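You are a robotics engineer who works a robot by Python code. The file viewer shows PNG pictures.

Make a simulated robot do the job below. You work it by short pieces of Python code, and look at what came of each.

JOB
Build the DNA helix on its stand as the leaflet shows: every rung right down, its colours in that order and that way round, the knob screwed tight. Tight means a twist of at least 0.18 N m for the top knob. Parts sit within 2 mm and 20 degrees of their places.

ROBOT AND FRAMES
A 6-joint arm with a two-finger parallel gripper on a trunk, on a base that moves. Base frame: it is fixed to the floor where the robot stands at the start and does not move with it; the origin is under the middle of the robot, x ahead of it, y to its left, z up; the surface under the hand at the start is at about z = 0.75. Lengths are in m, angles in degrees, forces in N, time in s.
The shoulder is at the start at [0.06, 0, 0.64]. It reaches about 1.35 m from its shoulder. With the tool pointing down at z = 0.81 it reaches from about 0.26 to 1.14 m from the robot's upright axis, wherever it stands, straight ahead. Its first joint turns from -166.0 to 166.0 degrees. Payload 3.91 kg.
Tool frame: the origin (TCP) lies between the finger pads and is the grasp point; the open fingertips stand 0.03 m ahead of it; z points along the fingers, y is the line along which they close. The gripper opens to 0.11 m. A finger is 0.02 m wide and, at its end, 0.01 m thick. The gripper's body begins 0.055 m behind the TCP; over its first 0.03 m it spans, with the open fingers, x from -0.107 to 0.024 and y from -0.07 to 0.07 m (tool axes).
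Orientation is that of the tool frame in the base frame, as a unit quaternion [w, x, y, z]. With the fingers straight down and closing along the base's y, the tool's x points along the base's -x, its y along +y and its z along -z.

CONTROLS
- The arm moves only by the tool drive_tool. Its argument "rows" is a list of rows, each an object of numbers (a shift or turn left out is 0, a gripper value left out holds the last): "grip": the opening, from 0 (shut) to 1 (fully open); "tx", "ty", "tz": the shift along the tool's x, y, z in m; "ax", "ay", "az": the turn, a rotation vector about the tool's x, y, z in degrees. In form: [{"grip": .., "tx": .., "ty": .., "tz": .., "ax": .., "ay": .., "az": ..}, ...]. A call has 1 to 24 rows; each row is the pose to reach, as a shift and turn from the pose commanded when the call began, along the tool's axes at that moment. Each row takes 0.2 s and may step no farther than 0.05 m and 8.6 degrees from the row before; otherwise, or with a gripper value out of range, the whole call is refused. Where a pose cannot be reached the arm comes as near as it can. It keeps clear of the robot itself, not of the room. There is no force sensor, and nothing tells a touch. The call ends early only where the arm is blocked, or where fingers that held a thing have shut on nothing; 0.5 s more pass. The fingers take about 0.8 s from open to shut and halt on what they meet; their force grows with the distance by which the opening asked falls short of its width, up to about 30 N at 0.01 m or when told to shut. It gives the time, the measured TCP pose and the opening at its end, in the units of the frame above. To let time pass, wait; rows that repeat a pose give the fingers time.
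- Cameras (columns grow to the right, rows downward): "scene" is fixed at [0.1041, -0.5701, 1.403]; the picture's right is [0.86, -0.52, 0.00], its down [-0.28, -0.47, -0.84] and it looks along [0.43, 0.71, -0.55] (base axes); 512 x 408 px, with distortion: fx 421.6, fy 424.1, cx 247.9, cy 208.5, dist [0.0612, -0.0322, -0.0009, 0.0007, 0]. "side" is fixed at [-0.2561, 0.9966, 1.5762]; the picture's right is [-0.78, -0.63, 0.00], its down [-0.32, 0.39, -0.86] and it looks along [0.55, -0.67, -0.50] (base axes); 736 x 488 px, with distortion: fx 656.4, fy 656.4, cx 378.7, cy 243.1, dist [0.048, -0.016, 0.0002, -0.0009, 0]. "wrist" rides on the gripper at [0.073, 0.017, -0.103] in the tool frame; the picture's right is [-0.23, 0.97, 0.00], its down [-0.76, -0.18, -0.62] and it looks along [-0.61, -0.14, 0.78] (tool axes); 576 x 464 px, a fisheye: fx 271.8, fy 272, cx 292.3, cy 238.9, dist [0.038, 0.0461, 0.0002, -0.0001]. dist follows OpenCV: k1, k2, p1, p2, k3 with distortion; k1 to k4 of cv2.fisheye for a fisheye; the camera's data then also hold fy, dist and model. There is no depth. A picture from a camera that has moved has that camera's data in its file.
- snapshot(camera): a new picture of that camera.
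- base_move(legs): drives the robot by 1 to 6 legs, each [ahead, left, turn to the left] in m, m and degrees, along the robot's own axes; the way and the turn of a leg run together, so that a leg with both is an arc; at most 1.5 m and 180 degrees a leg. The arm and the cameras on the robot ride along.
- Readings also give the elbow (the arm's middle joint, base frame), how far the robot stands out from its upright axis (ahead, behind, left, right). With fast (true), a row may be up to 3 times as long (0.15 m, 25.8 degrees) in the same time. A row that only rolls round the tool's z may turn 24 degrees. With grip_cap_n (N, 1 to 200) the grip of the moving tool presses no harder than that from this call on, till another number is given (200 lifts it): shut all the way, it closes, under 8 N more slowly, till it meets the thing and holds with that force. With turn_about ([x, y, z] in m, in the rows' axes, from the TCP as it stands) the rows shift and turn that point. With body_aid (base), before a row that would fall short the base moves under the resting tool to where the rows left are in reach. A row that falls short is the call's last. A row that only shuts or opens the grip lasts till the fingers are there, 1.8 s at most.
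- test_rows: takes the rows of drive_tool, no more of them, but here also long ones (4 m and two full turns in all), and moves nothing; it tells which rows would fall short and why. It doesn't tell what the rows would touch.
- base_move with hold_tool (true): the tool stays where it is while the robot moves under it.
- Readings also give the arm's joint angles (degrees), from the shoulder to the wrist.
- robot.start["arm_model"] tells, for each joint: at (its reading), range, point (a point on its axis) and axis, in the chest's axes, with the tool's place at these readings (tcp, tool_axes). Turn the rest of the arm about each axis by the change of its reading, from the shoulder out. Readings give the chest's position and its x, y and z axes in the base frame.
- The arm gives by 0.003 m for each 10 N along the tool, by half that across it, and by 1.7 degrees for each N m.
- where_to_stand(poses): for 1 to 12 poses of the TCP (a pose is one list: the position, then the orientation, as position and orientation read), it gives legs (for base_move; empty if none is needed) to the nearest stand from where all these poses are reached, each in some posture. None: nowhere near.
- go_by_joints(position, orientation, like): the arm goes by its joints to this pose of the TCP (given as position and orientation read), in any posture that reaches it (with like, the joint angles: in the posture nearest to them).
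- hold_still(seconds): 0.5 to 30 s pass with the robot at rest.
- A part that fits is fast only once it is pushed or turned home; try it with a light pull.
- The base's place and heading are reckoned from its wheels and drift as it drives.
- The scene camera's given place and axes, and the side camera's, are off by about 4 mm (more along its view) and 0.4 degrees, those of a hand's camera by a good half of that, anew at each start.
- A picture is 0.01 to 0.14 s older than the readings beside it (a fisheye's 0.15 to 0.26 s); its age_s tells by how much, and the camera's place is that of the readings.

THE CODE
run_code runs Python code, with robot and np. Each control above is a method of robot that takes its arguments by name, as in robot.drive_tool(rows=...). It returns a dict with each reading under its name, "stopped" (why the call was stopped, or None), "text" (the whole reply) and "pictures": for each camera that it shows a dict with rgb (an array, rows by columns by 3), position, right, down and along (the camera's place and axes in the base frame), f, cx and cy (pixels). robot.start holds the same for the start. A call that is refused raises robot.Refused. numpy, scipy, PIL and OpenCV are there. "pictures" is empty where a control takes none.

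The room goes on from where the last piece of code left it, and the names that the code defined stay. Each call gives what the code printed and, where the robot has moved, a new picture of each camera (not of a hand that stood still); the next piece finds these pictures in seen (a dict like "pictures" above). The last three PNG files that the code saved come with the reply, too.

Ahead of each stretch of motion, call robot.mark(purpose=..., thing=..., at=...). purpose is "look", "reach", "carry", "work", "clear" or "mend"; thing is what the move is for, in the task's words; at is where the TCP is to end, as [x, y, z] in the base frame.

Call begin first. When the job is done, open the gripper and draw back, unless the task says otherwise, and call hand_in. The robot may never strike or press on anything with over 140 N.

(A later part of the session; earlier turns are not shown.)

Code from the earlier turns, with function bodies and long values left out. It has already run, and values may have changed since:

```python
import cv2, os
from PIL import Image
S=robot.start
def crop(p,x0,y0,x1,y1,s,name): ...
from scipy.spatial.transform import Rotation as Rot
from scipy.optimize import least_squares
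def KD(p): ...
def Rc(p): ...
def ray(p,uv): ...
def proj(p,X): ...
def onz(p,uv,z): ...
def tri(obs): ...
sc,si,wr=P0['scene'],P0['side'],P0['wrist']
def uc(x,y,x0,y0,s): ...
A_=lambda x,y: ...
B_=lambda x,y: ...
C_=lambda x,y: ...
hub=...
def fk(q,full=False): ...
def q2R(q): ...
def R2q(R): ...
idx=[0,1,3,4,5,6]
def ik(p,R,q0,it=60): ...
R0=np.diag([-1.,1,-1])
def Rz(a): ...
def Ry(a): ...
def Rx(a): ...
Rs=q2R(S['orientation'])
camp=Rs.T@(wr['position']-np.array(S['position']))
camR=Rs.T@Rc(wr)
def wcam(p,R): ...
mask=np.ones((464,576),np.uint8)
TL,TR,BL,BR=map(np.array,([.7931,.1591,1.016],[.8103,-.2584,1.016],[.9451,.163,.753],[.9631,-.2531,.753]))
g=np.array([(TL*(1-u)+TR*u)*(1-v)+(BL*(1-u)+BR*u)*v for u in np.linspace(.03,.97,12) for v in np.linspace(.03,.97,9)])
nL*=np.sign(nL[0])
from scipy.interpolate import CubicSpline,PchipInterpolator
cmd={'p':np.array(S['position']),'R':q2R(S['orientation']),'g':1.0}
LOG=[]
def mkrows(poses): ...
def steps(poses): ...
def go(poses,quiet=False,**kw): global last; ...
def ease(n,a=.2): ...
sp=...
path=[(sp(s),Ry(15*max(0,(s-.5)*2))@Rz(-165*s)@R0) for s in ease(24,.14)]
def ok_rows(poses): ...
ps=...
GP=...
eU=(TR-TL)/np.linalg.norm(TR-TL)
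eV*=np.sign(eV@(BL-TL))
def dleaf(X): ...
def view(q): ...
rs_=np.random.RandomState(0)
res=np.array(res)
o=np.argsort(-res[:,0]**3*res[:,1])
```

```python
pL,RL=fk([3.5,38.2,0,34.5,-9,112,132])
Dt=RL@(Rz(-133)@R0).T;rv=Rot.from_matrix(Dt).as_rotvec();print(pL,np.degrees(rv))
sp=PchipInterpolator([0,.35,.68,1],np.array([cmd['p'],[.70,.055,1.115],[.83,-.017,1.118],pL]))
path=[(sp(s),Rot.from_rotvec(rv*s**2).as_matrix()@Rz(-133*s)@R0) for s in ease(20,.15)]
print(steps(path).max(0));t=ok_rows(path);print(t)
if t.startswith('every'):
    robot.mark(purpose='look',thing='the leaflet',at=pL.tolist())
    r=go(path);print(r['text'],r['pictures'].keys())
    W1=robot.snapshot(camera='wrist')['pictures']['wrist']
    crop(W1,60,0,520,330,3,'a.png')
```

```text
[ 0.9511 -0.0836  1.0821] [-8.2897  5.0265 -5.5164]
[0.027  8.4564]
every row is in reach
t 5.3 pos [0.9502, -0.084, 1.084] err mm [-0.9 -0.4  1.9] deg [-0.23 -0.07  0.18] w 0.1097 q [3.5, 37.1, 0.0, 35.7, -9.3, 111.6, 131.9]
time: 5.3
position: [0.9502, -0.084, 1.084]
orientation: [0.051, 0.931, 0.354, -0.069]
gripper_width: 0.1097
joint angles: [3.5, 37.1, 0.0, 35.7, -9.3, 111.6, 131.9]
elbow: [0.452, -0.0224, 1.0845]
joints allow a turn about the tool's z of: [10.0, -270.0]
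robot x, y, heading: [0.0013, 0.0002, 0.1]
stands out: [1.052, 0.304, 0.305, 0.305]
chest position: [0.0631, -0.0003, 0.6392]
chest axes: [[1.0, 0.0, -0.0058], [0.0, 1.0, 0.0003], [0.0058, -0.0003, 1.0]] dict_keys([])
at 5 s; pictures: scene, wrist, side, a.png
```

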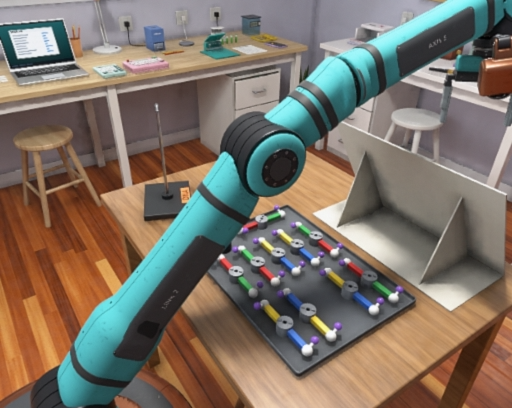

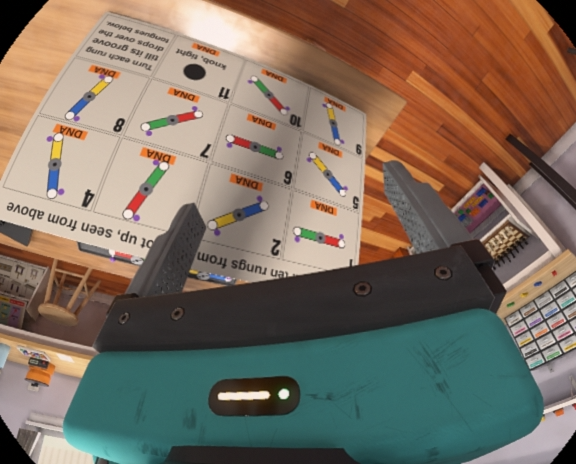

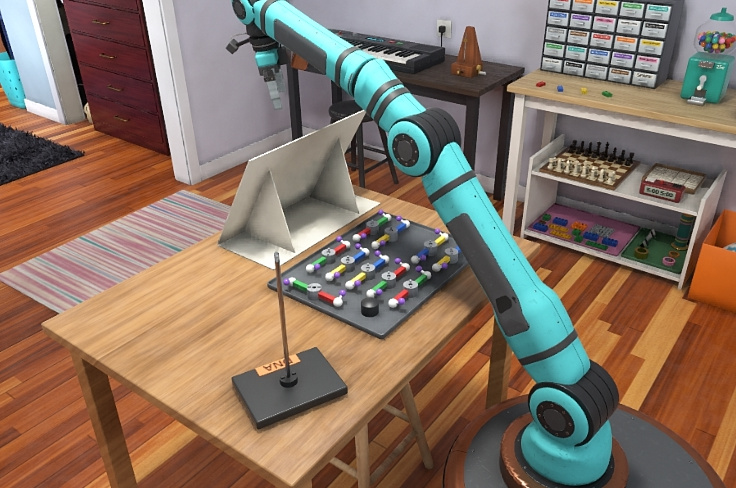

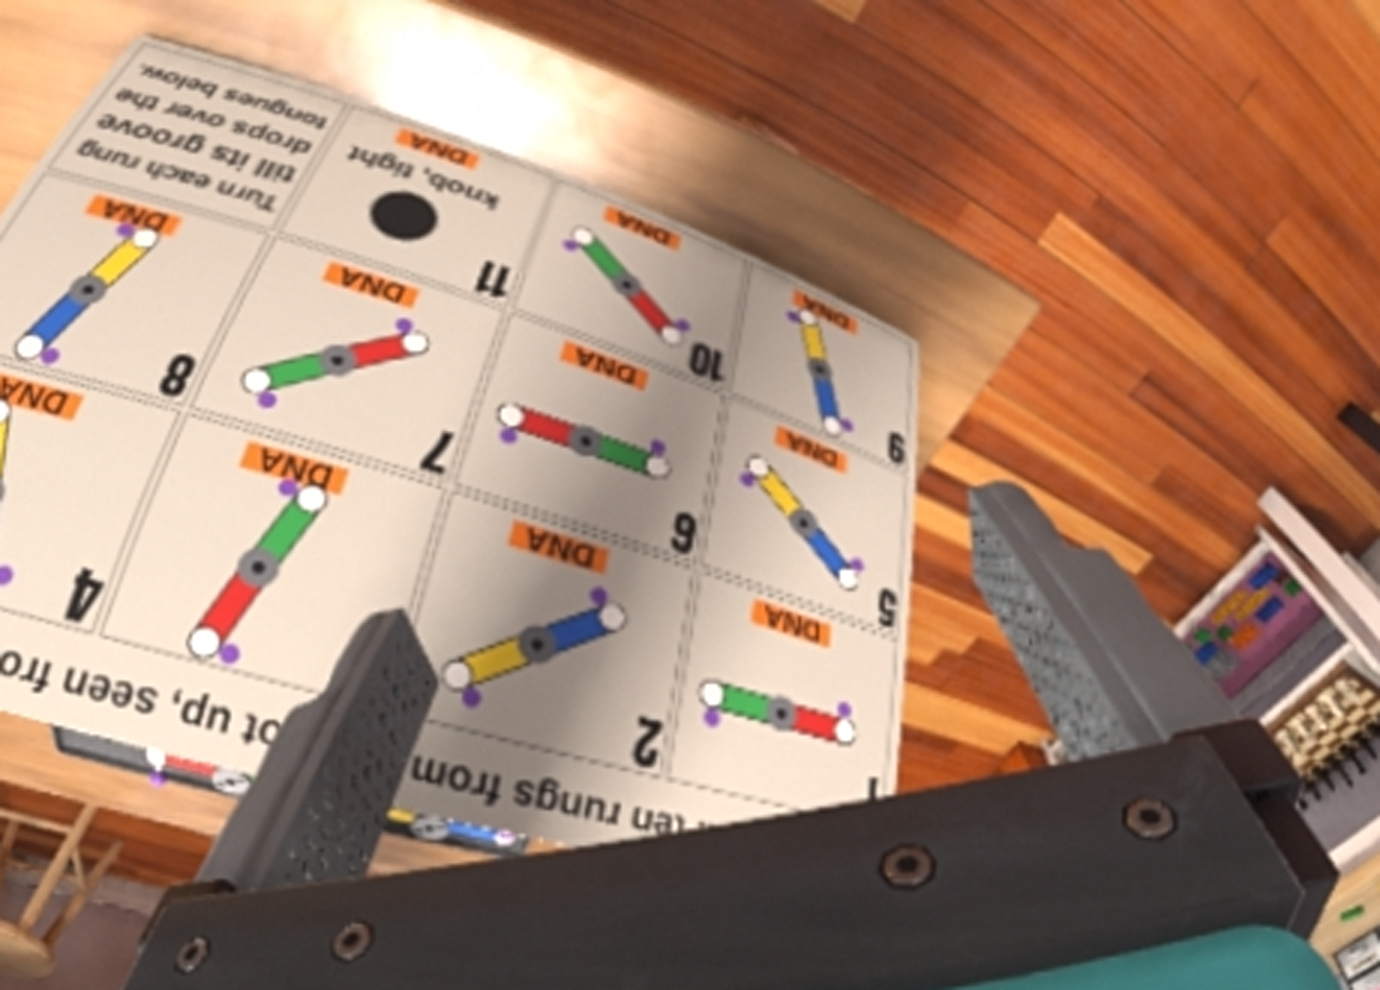

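```python
def snap(c,n=1):
    ps=[robot.snapshot(camera=c)['pictures'][c] for _ in range(n)]
    p=dict(ps[-1]);p['rgb']=np.mean([q['rgb'].astype(float) for q in ps],0).round().astype(np.uint8);return p
def rect(p,O,U,V,w,h,res):
    u,v=np.meshgrid(np.arange(int(w/res))*res,np.arange(int(h/res))*res)
    X=np.array(O)+u.reshape(-1,1)*np.array(U)+v.reshape(-1,1)*np.array(V)
    uv=proj(p,X).astype(np.float32).reshape(*u.shape,2)
    return cv2.remap(p['rgb'],uv[...,0],uv[...,1],cv2.INTER_CUBIC)
Image.fromarray(rect(W1,TR+eU*.02-eV*.02,-eU,eV,.46,.35,.0004)).save('a.png')
a=rect(sc,[.433-.13,.41+.13,.77],[1,0,0],[0,-1,0],.26,.26,.0004);b=rect(si,[.433-.13,.41+.13,.77],[1,0,0],[0,-1,0],.26,.26,.0004)
Image.fromarray(np.hstack([a,b])).save('b.png')
A2=lambda x,y:uc(x,y,120,90,8)
for a,b in [((203,760),(192,930)),((548,732),(90,750)),((580,978),(424,628)),((195,1010),(549,788))]:
    print(tri([(sc,A2(*a)),(si,C_(*b))]))
Image.fromarray(rect(wr,[.38,.25,.772],[1,0,0],[0,-1,0],.36,.48,.0004)).save('c.png')
```

```text
(array([0.4013, 0.5105, 0.7743]), [array([-0.9,  1. ]), array([-1.6, -1.7])])
(array([0.5194, 0.4653, 0.7735]), [array([-0.7,  1. ]), array([-1.3, -1.5])])
(array([0.4611, 0.3103, 0.7734]), [array([-0.6,  0.7]), array([-0.9, -0.9])])
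(array([0.3428, 0.3556, 0.7746]), [array([-1.1,  1.1]), array([-1.7, -1.6])])
at 5 s; pictures: a.png, b.png, c.png
```

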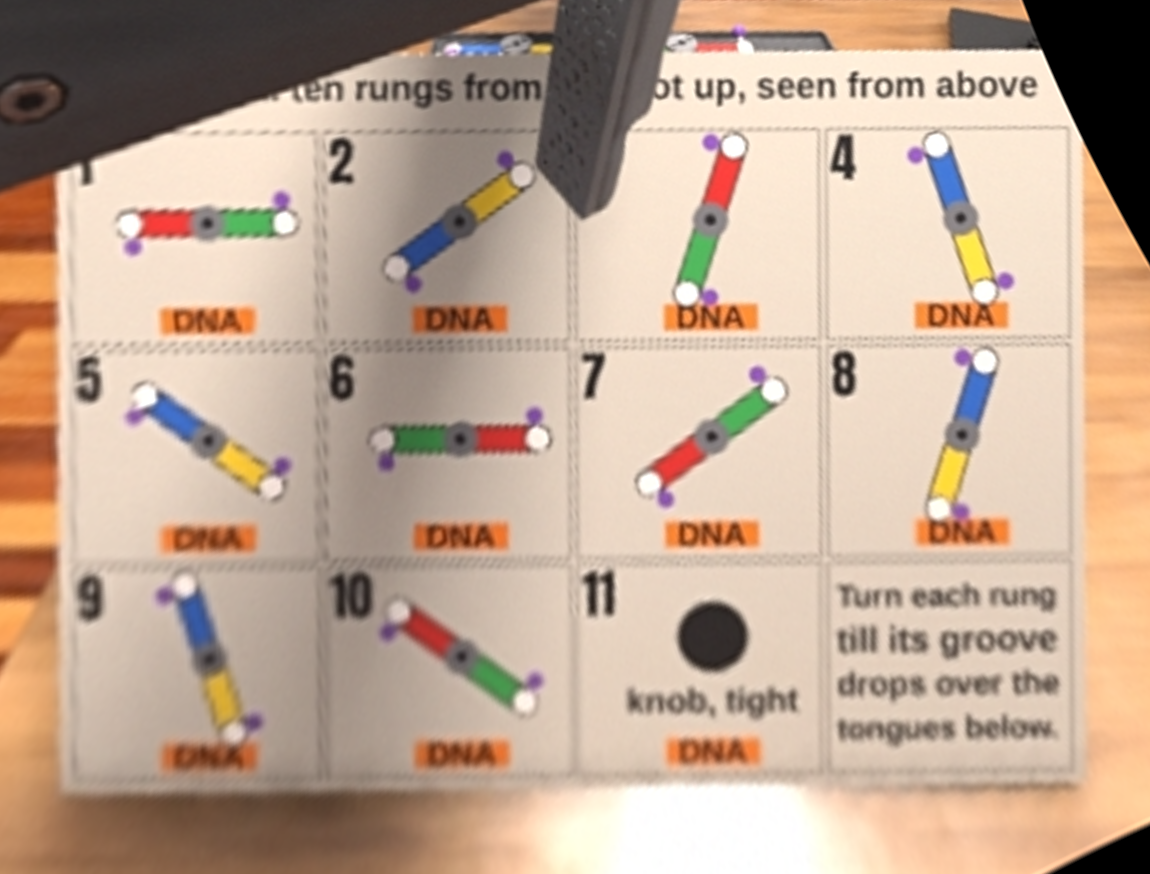

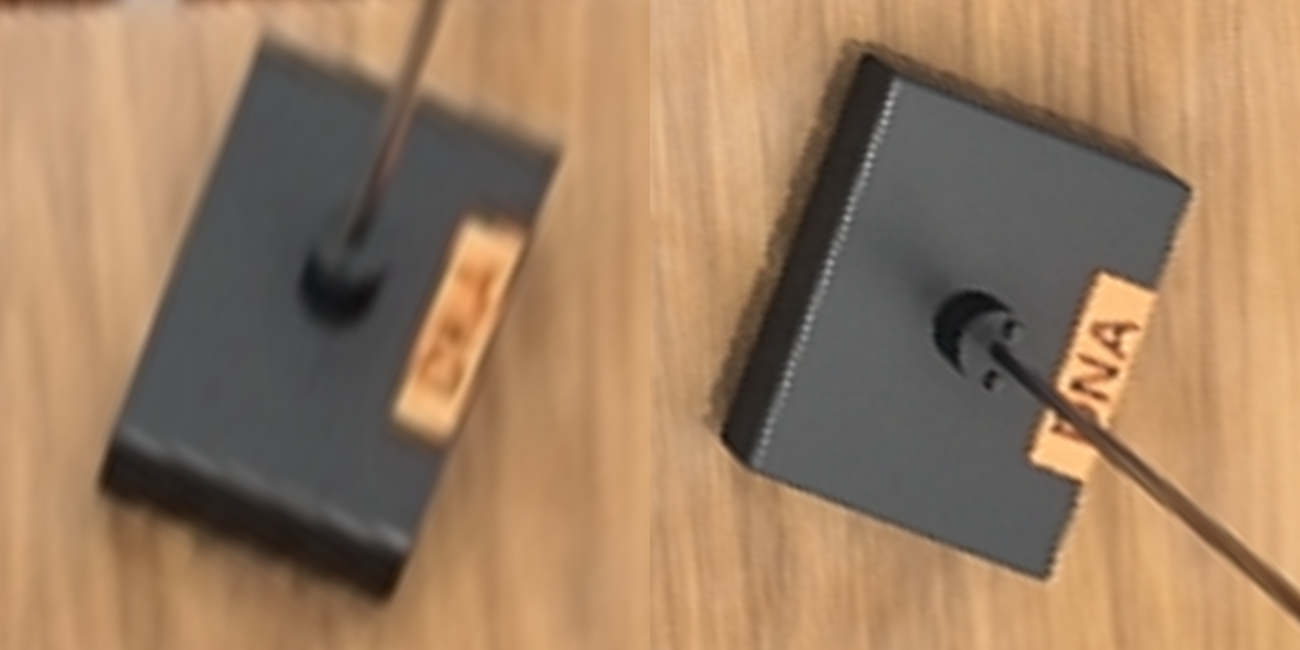

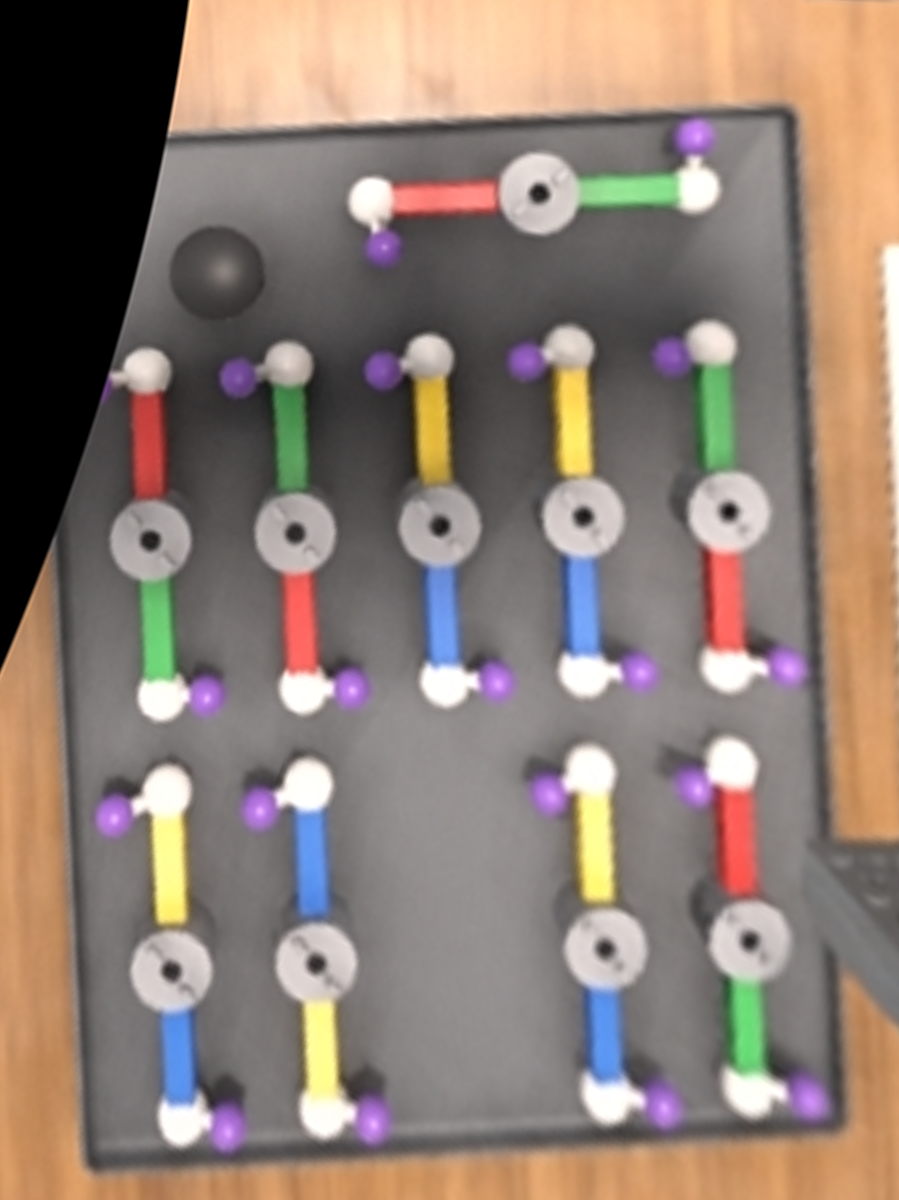

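```python
A3=lambda x,y:uc(x,y,210,0,7);C3=lambda x,y:uc(x,y,260,0,6)
p0=np.array(S['position'])
def overlay(p,x0,y0,x1,y1,s,lines,name=None,pts_=None):
    im=cv2.resize(np.ascontiguousarray(p['rgb'][y0:y1,x0:x1]),None,fx=s,fy=s,interpolation=cv2.INTER_CUBIC)
    for L in lines:
        col=(255,0,0)
        if isinstance(L,tuple):L,col=L
        uv=(proj(p,np.array(L))-[x0,y0]+.5)*s-.5
        cv2.polylines(im,[np.round(uv*16).astype(np.int32)],False,col,1,cv2.LINE_AA,4)
    if name:Image.fromarray(im).save(name)
    return im
def box(c,Ax,h):
    c=np.array(c);L=[]
    for i in range(3):
        j,k=(i+1)%3,(i+2)%3
        for a in(-1,1):
            for b in(-1,1):
                L.append(np.array([c+Ax[:,i]*h[i]*t+Ax[:,j]*h[j]*a+Ax[:,k]*h[k]*b for t in np.linspace(-1,1,5)]))
    return L
Ls=box(camp-camR[:,2]*.014,camR,[.013,.013,.013])+box([0,0,-.08],np.eye(3),[.024,.06,.025])+box([0,.06,-.0125],np.eye(3),[.01,.005,.0425])+box([0,-.06,-.0125],np.eye(3),[.01,.005,.0425])
Lb=box([-.08,0,-.09],Ry(30),[.016,.06,.028])
Lw=[p0+L@Rs.T for L in Ls]+[(p0+L@Rs.T,(255,255,0)) for L in Lb]
overlay(sc,210,0,340,150,7,Lw,'a.png');overlay(si,260,0,400,190,6,Lw,'b.png')
for n,a,c in [('cam centre',(158,405),(556,622)),('pivot',(728,295),(170,458))]:
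    X,e=tri([(sc,A3(*a)),(si,C3(*c))]);print(n,Rs.T@(X-p0),e)
for n,o in dict(white=((416,513),(460,185),(868,340)),purple=((451,470),(478,232),(836,314)),white2=((252,338),(801,44),(731,453))).items():
    print(n,tri([(sc,A_(*o[0])),(wr,B_(*o[1])),(si,C_(*o[2]))]))
print('knob top',tri([(sc,A_(268,255)),(wr,B_(936,94)),(si,C_(639,450))]))
print('table corner',tri([(sc,(284,141)),(si,(42,323))]))
SC1=seen['scene'];SI1=seen['side'];r1=last
R1=q2R(r1['orientation']);p1=np.array(r1['position'])
Lw=[p1+L@R1.T for L in Ls]+[(p1+L@R1.T,(255,255,0)) for L in Lb]
Image.fromarray(np.hstack([overlay(SC1,420,0,512,130,7,Lw),overlay(SI1,215,0,320,130,7,Lw)])).save('c.png')
```

```text
cam centre [ 0.0793  0.0154 -0.1172] [array([-0.3,  0.7]), array([-0.3, -0.7])]
pivot [-0.0993 -0.0009 -0.1285] [array([-0. ,  0.1]), array([-0. , -0.1])]
white (array([ 0.4437, -0.028 ,  0.7728]), [array([-0.4,  0.8]), array([-0.5, -0.6]), array([-1. , -0.5])])
purple (array([ 0.4632, -0.0236,  0.7841]), [array([-0.5,  0.7]), array([-0.8, -0.3]), array([-1. , -0.4])])
white2 (array([0.4374, 0.1038, 0.7732]), [array([-0. ,  1.4]), array([ 1. , -1.5]), array([-0.9, -1.4])])
knob top (array([0.4668, 0.143 , 0.7835]), [array([-0.2,  1.3]), array([ 1.2, -0.9]), array([-0.7, -1.4])])
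table corner (array([0.9609, 0.5881, 0.7542]), [array([-0.1,  0.2]), array([-0.2, -0.4])])
at 5 s; pictures: a.png, b.png, c.png
```

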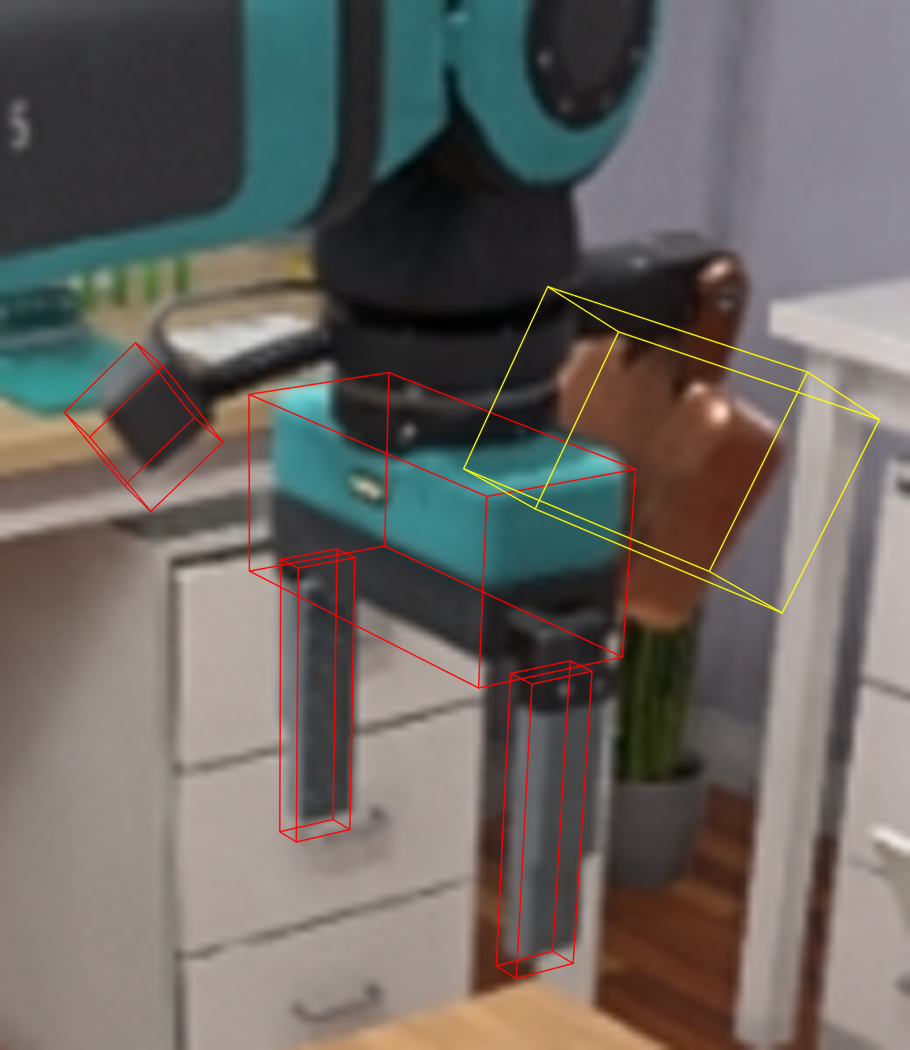

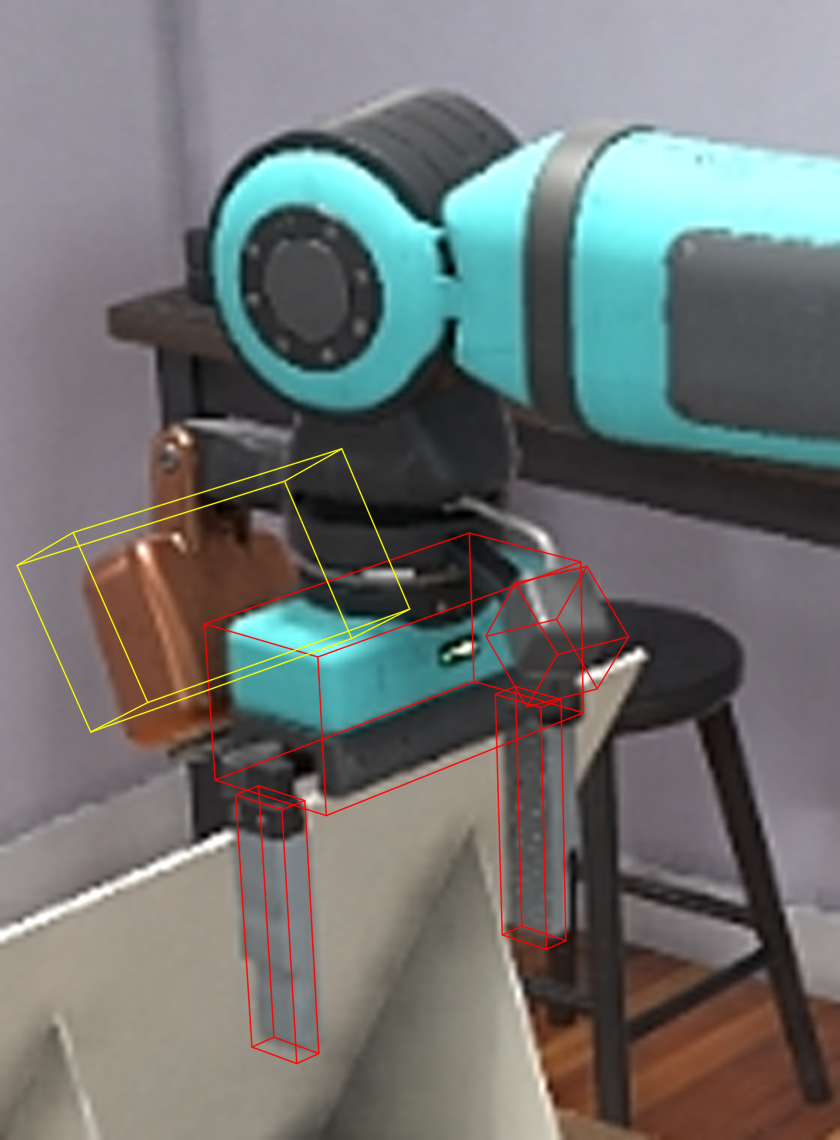

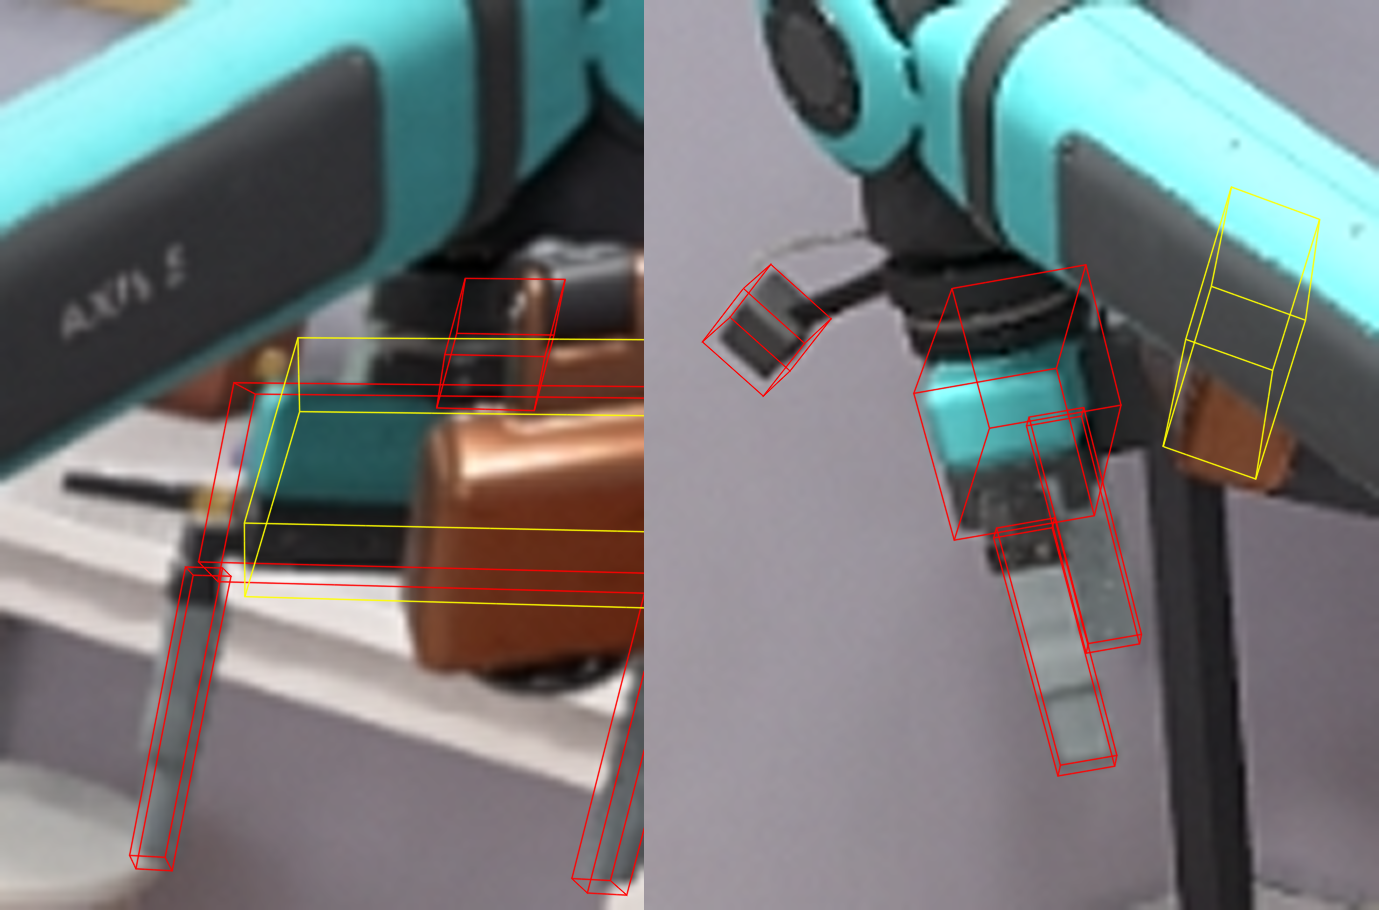

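```python
def ony(p,uv,y):
    d=ray(p,uv);o=p['position']-[0,0,.0035];return o+d*(y-o[1])/d[1]
for hw in(.035,.04,.045):
    print(hw,[ (Rs.T@(ony(si,C3(*u),p0[1]+hw)-p0))[[0,2]].round(3) for u in[(145,530),(80,575),(130,755),(190,708)]])
    print(hw,[ (Rs.T@(ony(sc,A3(*u),p0[1]-hw)-p0))[[0,2]].round(3) for u in[(718,400),(788,442),(685,638),(622,600)]])
TH=28
def Rg(phi,th=None): return Rz(phi)@Ry(TH if th is None else th)@R0
def dirv(a):return np.array([np.cos(np.radians(a)),np.sin(np.radians(a)),0])
def gpose(hubc,phi,rg=.032,zt=.022,th=None):
    R=Rg(phi,th);return np.array(hubc)+dirv(phi)*rg-R[:,2]*zt,R
rod=np.array([.432,.410])
def iks(p,R,phi):
    az=np.degrees(np.arctan2(p[1],p[0]-.06));j7=(az-phi+180)%360-180
    return ik(p,R,[-az,0,0,100,0,80,j7])
for k in range(10):
    for o in(0,180):
        phi=(69.2+36*k+o+180)%360-180
        s=''
        for z in(1.06,.796+.024*k):
            q,e=iks(*gpose([*rod,z],phi),phi);J=fk(q,True)[2]
            seg=np.linspace(J[4],J[5],40);d=np.linalg.norm(seg-np.c_[np.tile(rod,(40,1)),np.minimum(seg[:,2],1.04)],axis=1).min()
            s+=f' {q[idx].round(0)} fore {d:.3f}'
        print(k+1,round(phi),s)
```

```text
0.035 [array([-0.074, -0.115]), array([-0.106, -0.094]), array([-0.09 , -0.037]), array([-0.06, -0.06])]
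0.035 [array([-0.071, -0.107]), array([-0.098, -0.093]), array([-0.066, -0.042]), array([-0.042, -0.057])]
0.04 [array([-0.069, -0.117]), array([-0.101, -0.096]), array([-0.084, -0.04 ]), array([-0.054, -0.062])]
0.04 [array([-0.067, -0.109]), array([-0.093, -0.094]), array([-0.062, -0.045]), array([-0.038, -0.059])]
0.045 [array([-0.063, -0.119]), array([-0.095, -0.098]), array([-0.079, -0.043]), array([-0.049, -0.065])]
0.045 [array([-0.063, -0.111]), array([-0.089, -0.096]), array([-0.058, -0.047]), array([-0.035, -0.061])]
1 69  [-52.   9.  82.  -9. 116. -19.] fore 0.225 [-52.  13. 105.  -8.  89. -15.] fore 0.047
1 -111  [-41. -16. 107.  14.  65. 148.] fore 0.260 [-41. -11. 131.  22.  37. 137.] fore 0.138
2 105  [-58.   4.  87. -21. 107. -50.] fore 0.245 [-58.   8. 108. -20.  84. -41.] fore 0.104
2 -75  [-34. -10. 102.  27.  80. 106.] fore 0.260 [-34.  -6. 124.  32.  57.  92.] fore 0.138
3 141  [-62.  -3.  95. -28.  93. -79.] fore 0.260 [-62.  -0. 115. -29.  73. -69.] fore 0.137
3 -39  [-34.  -2.  94.  27.  96.  74.] fore 0.258 [-34.   1. 113.  28.  76.  63.] fore 0.134
4 177  [ -61.  -11.  103.  -26.   76. -113.] fore 0.260 [ -61.   -9.  121.  -30.   58. -103.] fore 0.141
4 -3  [-38.   5.  86.  19. 110.  44.] fore 0.241 [-38.   7. 104.  18.  91.  38.] fore 0.111
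5 -147  [ -53.  -17.  108.  -10.   63. -158.] fore 0.260 [ -53.  -15.  124.  -13.   45. -154.] fore 0.148
5 33  [-45.   9.  81.   6. 117.  13.] fore 0.223 [-45.  10.  97.   6. 100.  11.] fore 0.095
6 -111  [-41. -16. 107.  14.  65. 148.] fore 0.260 [-41. -15. 121.  17.  50. 144.] fore 0.158
6 69  [-52.   9.  82.  -9. 116. -19.] fore 0.225 [-52.  10.  96.  -8. 101. -17.] fore 0.116
7 -75  [-34. -10. 102.  27.  80. 106.] fore 0.260 [-34.  -9. 114.  29.  68. 100.] fore 0.171
7 105  [-58.   4.  87. -21. 107. -50.] fore 0.245 [-58.   5.  99. -20.  96. -45.] fore 0.157
8 -39  [-34.  -2.  94.  27.  96.  74.] fore 0.258 [-34.  -1. 103.  27.  87.  69.] fore 0.186
8 141  [-62.  -3.  95. -28.  93. -79.] fore 0.260 [-62.  -3. 105. -28.  84. -75.] fore 0.186
9 -3  [-38.   5.  86.  19. 110.  44.] fore 0.241 [-38.   5.  93.  18. 102.  42.] fore 0.186
9 177  [ -61.  -11.  103.  -26.   76. -113.] fore 0.260 [ -61.  -11.  110.  -27.   70. -110.] fore 0.203
10 33  [-45.   9.  81.   6. 117.  13.] fore 0.223 [-45.   9.  86.   6. 112.  13.] fore 0.187
10 -147  [ -53.  -17.  108.  -10.   63. -158.] fore 0.260 [ -53.  -17.  113.  -11.   58. -157.] fore 0.221
at 5 s; pictures: none, as the robot has not moved
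```

```python
dz=np.array([0,0,.0035])
A4=lambda x,y:uc(x,y,420,0,7);C4=lambda x,y:uc(x-644,y,215,0,7)
obsB=[(si,p0,Rs,(1,1,-1),C3(150,530)),(si,p0,Rs,(-1,1,-1),C3(80,570)),(si,p0,Rs,(-1,1,1),C3(130,755)),(si,p0,Rs,(1,-1,-1),C3(295,532)),
(sc,p0,Rs,(1,-1,-1),A3(718,395)),(sc,p0,Rs,(-1,-1,-1),A3(790,440)),(sc,p0,Rs,(-1,-1,1),A3(685,638)),(sc,p0,Rs,(1,1,-1),A3(575,335)),
(SC1,p1,R1,(-1,-1,-1),A4(440,435)),(SC1,p1,R1,(-1,-1,1),A4(425,678))]
def bc(x,s):return x[:3]+(Rz(x[3])@Ry(x[4]))@(x[5:8]*np.array(s))
f=lambda x:np.concatenate([proj(c,p+R@bc(x,s)+dz)-u for c,p,R,s,u in obsB])
o=least_squares(f,[-.08,0,-.085,10,25,.016,.04,.028],x_scale=[.01,.01,.01,10,10,.01,.01,.01]);xb=o.x;print(xb,o.fun.round(1))
BC=np.array([bc(xb,(a,b,c)) for a in(-1,1) for b in(-1,1) for c in(-1,1)]);print(BC)
Lb=box(xb[:3],Rz(xb[3])@Ry(xb[4]),xb[5:8])+box(camp-camR[:,2]*.012,camR,[.012,.012,.009])
Lw=[(p0+dz+L@Rs.T,(255,255,0)) for L in Lb]
overlay(sc,210,0,340,150,7,Lw,'a.png');overlay(si,260,0,400,190,6,Lw,'b.png')
Lw=[(p1+dz+L@R1.T,(255,255,0)) for L in Lb]
Image.fromarray(np.hstack([overlay(SC1,420,0,512,130,7,Lw),overlay(SI1,215,0,320,130,7,Lw)])).save('c.png')
CC=np.concatenate(box(camp-camR[:,2]*.012,camR,[.012,.012,.009]))
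for th in(18,20,22,24,26,28,30):
    p,R=gpose([0,0,0],0,th=th);B=p+BC@R.T;C=p+CC@R.T
    print(th,'box lowest',B[np.argsort(B[:,2])[:2]].round(3).tolist(),'cam to rod axis',np.hypot(C[:,0],C[:,1]).min().round(4))
```

```text
[-0.0791  0.0067 -0.0724  5.3142 22.4972  0.0185  0.028   0.0309] [-1.3  3.3 -0.2 -0.   1.4  0.4 -2.7 -3.2 -4.4 -1.2 -0.8 -2.2  1.8 -0.3  1.3  1.2  1.3  2.2 -4.9 -1.1]
[[-0.1052 -0.0239 -0.0939]
 [-0.0817 -0.0217 -0.0368]
 [-0.1104  0.0319 -0.0939]
 [-0.0869  0.0341 -0.0368]
 [-0.0712 -0.0207 -0.108 ]
 [-0.0477 -0.0185 -0.0509]
 [-0.0764  0.035  -0.108 ]
 [-0.0529  0.0372 -0.0509]]
18 box lowest [[0.133, 0.034, 0.029], [0.128, -0.022, 0.031]] cam to rod axis 0.0042
20 box lowest [[0.134, 0.034, 0.026], [0.129, -0.022, 0.027]] cam to rod axis 0.0049
22 box lowest [[0.135, 0.034, 0.022], [0.13, -0.022, 0.024]] cam to rod axis 0.0058
24 box lowest [[0.135, 0.034, 0.018], [0.131, -0.022, 0.02]] cam to rod axis 0.0068
26 box lowest [[0.136, 0.034, 0.015], [0.131, -0.022, 0.017]] cam to rod axis 0.0087
28 box lowest [[0.136, 0.034, 0.011], [0.132, -0.022, 0.014]] cam to rod axis 0.012
30 box lowest [[0.137, 0.034, 0.007], [0.132, -0.022, 0.01]] cam to rod axis 0.0163
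at 5 s; pictures: a.png, b.png, c.png
```

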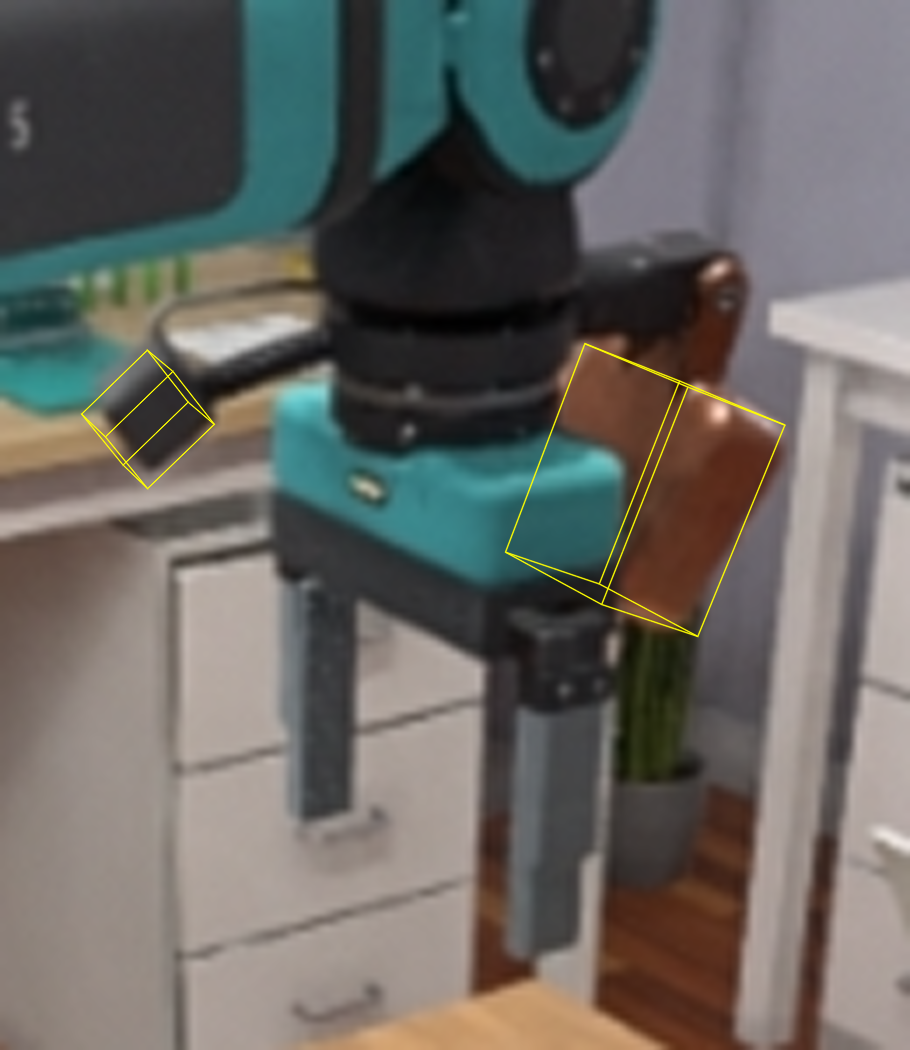

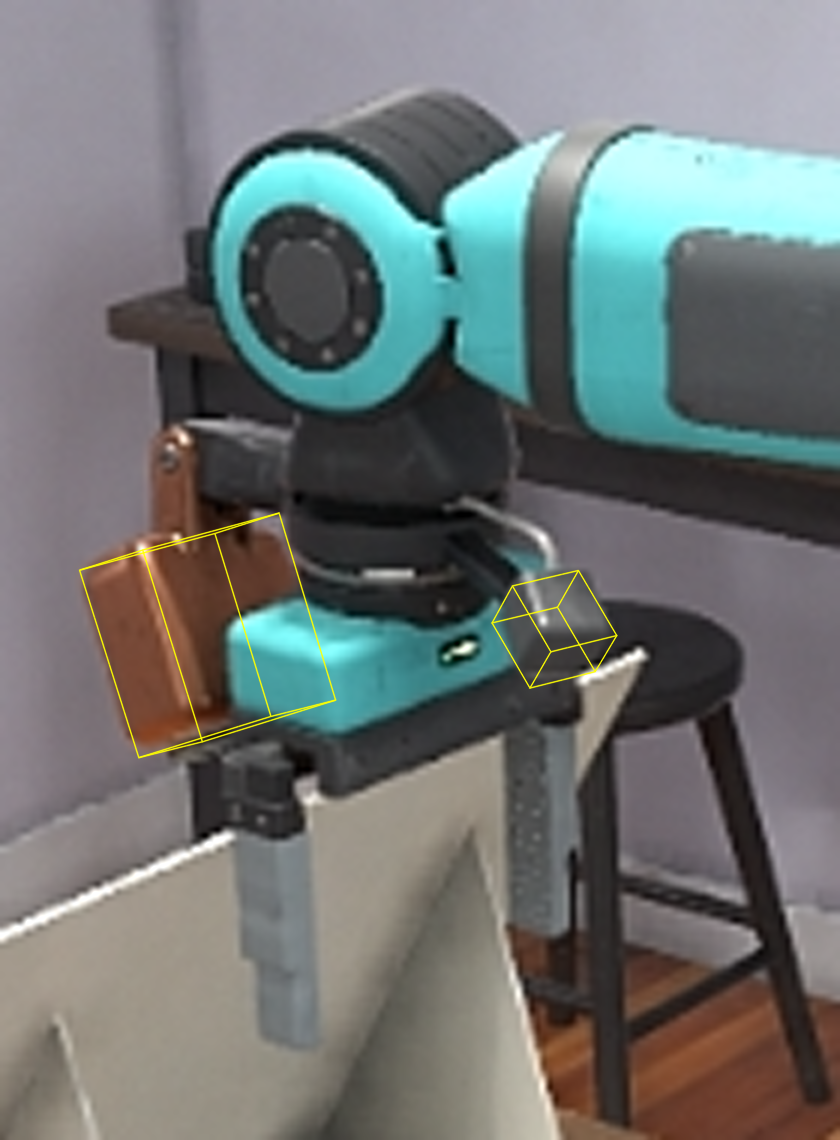

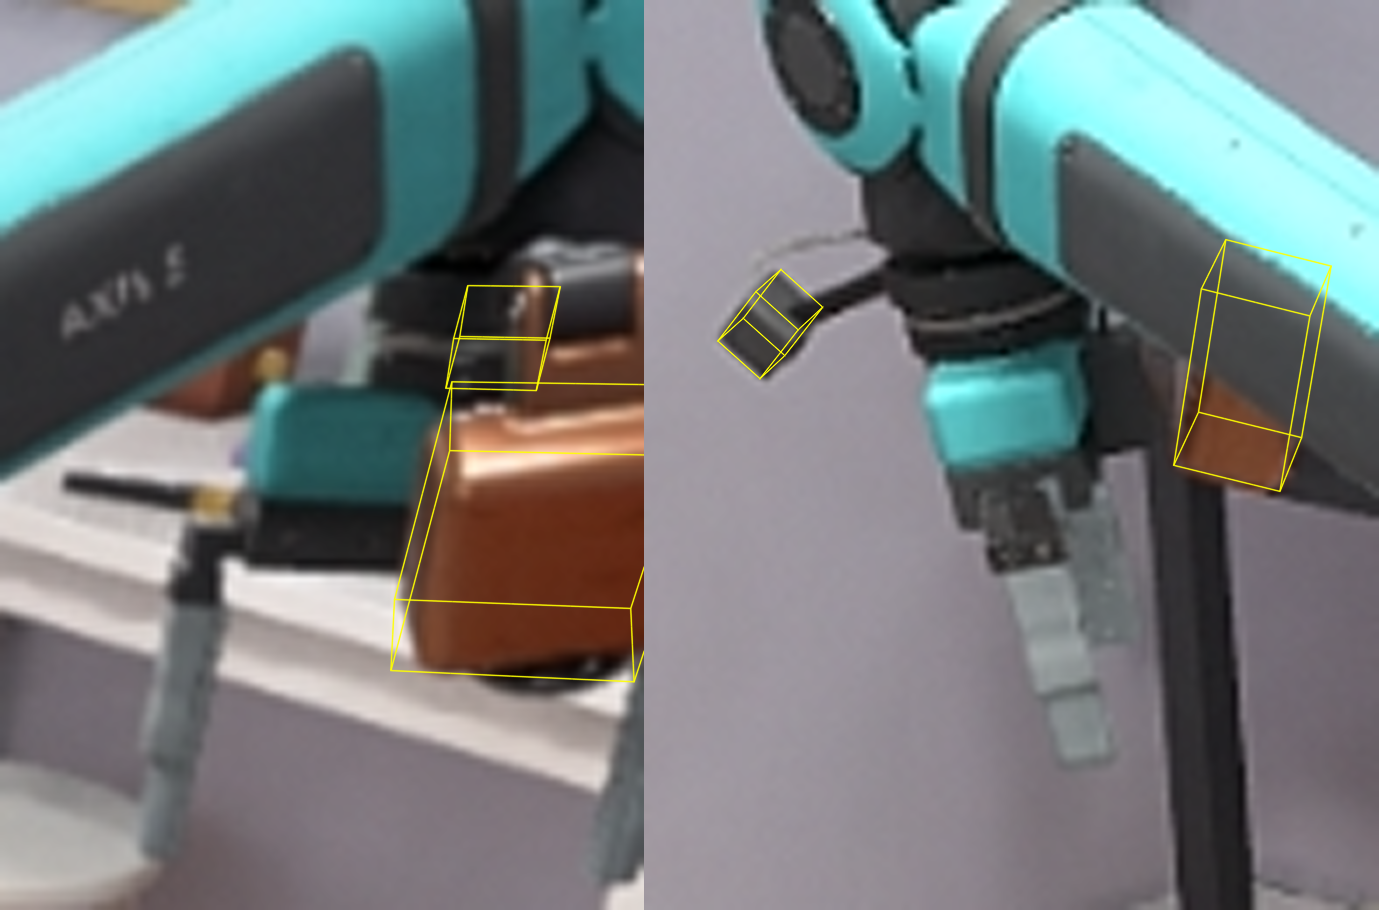

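```python
TH=26
def gpose(hubc,phi,rg=.034,zt=.025,th=None):
    R=Rg(phi,th);return np.array(hubc)+dirv(phi)*rg-R[:,2]*zt,R
def flow(way,Rf,gf=None,v=.04,w=7.5,a=.22,nmin=4):
    """smooth path through way (from cmd), Rf(s) orientation, s=0..1 by arc length"""
    W=np.array([cmd['p']]+list(way),float);d=np.r_[0,np.cumsum(np.linalg.norm(np.diff(W,axis=0),axis=1))]
    sp=PchipInterpolator(d/d[-1],W);u=np.linspace(0,1,600);X=sp(u);L=np.r_[0,np.cumsum(np.linalg.norm(np.diff(X,axis=0),axis=1))]
    for n in range(nmin,60):
        ps=[(sp(np.interp(s*L[-1],L,u)),Rf(s),None if gf is None else gf(s)) for s in ease(n,a)]
        m=steps(ps).max(0)
        if m[0]<=v and m[1]<=w:return ps
def slerp(Ra,Rb,s0=0,s1=1):
    rv=Rot.from_matrix(Rb@Ra.T).as_rotvec();Ra=Ra.copy()
    return lambda s:Rot.from_rotvec(rv*np.clip((s-s0)/(s1-s0),0,1)).as_matrix()@Ra
H={k:tri([(sc,a),(wr,b),(si,c)])[0] for k,(a,b,c) in hub.items()}
ZB=.769
pg,Rg_=gpose([*H['e'][:2],ZB],-87.2)
pre=pg+[0,0,.05]
path=flow([[.84,-.062,1.105],[.73,-.035,1.085],[.68,-.01,.99],pre],slerp(cmd['R'],Rg_,0,.92),lambda s:1-.75*min(1,s/.9))
print(len(path));print(np.array([p[0] for p in path]).round(3))
GP2=np.r_[GP[:12],BC,CC[::5]]
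print([round(dleaf(p[0]+GP2@p[1].T).min(),3) for p in path])
t=ok_rows(path);print(t)
VIEWS=[]
def look(tag,fixed=True):
    r=robot.snapshot(camera='wrist');w=r['pictures']['wrist']
    V=dict(tag=tag,w=w,p=np.array(last['position']),R=q2R(last['orientation']),cp=cmd['p'].copy(),cR=cmd['R'].copy(),gw=last['gripper_width'],q=last['joint angles'])
    if fixed:V['sc']=snap('scene');V['si']=snap('side')
    VIEWS.append(V);return V
if t.startswith('every') and min(dleaf(p[0]+GP2@p[1].T).min() for p in path)>.025:
    robot.mark(purpose='reach',thing='rung 1 (red-green)',at=pg.tolist())
    go(path);V=look('pre1');crop(V['w'],130,0,450,300,4,'a.png')
```

```text
16
[[ 0.946 -0.083  1.084]
 [ 0.93  -0.08   1.09 ]
 [ 0.903 -0.075  1.097]
 [ 0.867 -0.068  1.104]
 [ 0.828 -0.059  1.105]
 [ 0.789 -0.051  1.101]
 [ 0.752 -0.042  1.093]
 [ 0.718 -0.03   1.076]
 [ 0.697 -0.021  1.044]
 [ 0.683 -0.013  1.008]
 [ 0.678 -0.007  0.969]
 [ 0.674 -0.002  0.93 ]
 [ 0.672  0.002  0.892]
 [ 0.672  0.003  0.864]
 [ 0.671  0.004  0.847]
 [ 0.671  0.004  0.841]]
[np.float64(0.094), np.float64(0.083), np.float64(0.067), np.float64(0.059), np.float64(0.066), np.float64(0.066), np.float64(0.043), np.float64(0.032), np.float64(0.033), np.float64(0.047), np.float64(0.055), np.float64(0.076), np.float64(0.094), np.float64(0.096), np.float64(0.1), np.float64(0.102)]
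every row is in reach
t 8.9 pos [0.669, 0.0034, 0.8434] err mm [-2.3 -0.5  1.9] deg [-0.    0.35  0.03] w 0.028 q [8.1, 5.6, 0.0, 110.0, 26.9, 71.8, 69.0]
at 9 s; pictures: scene, wrist, side, a.png
```

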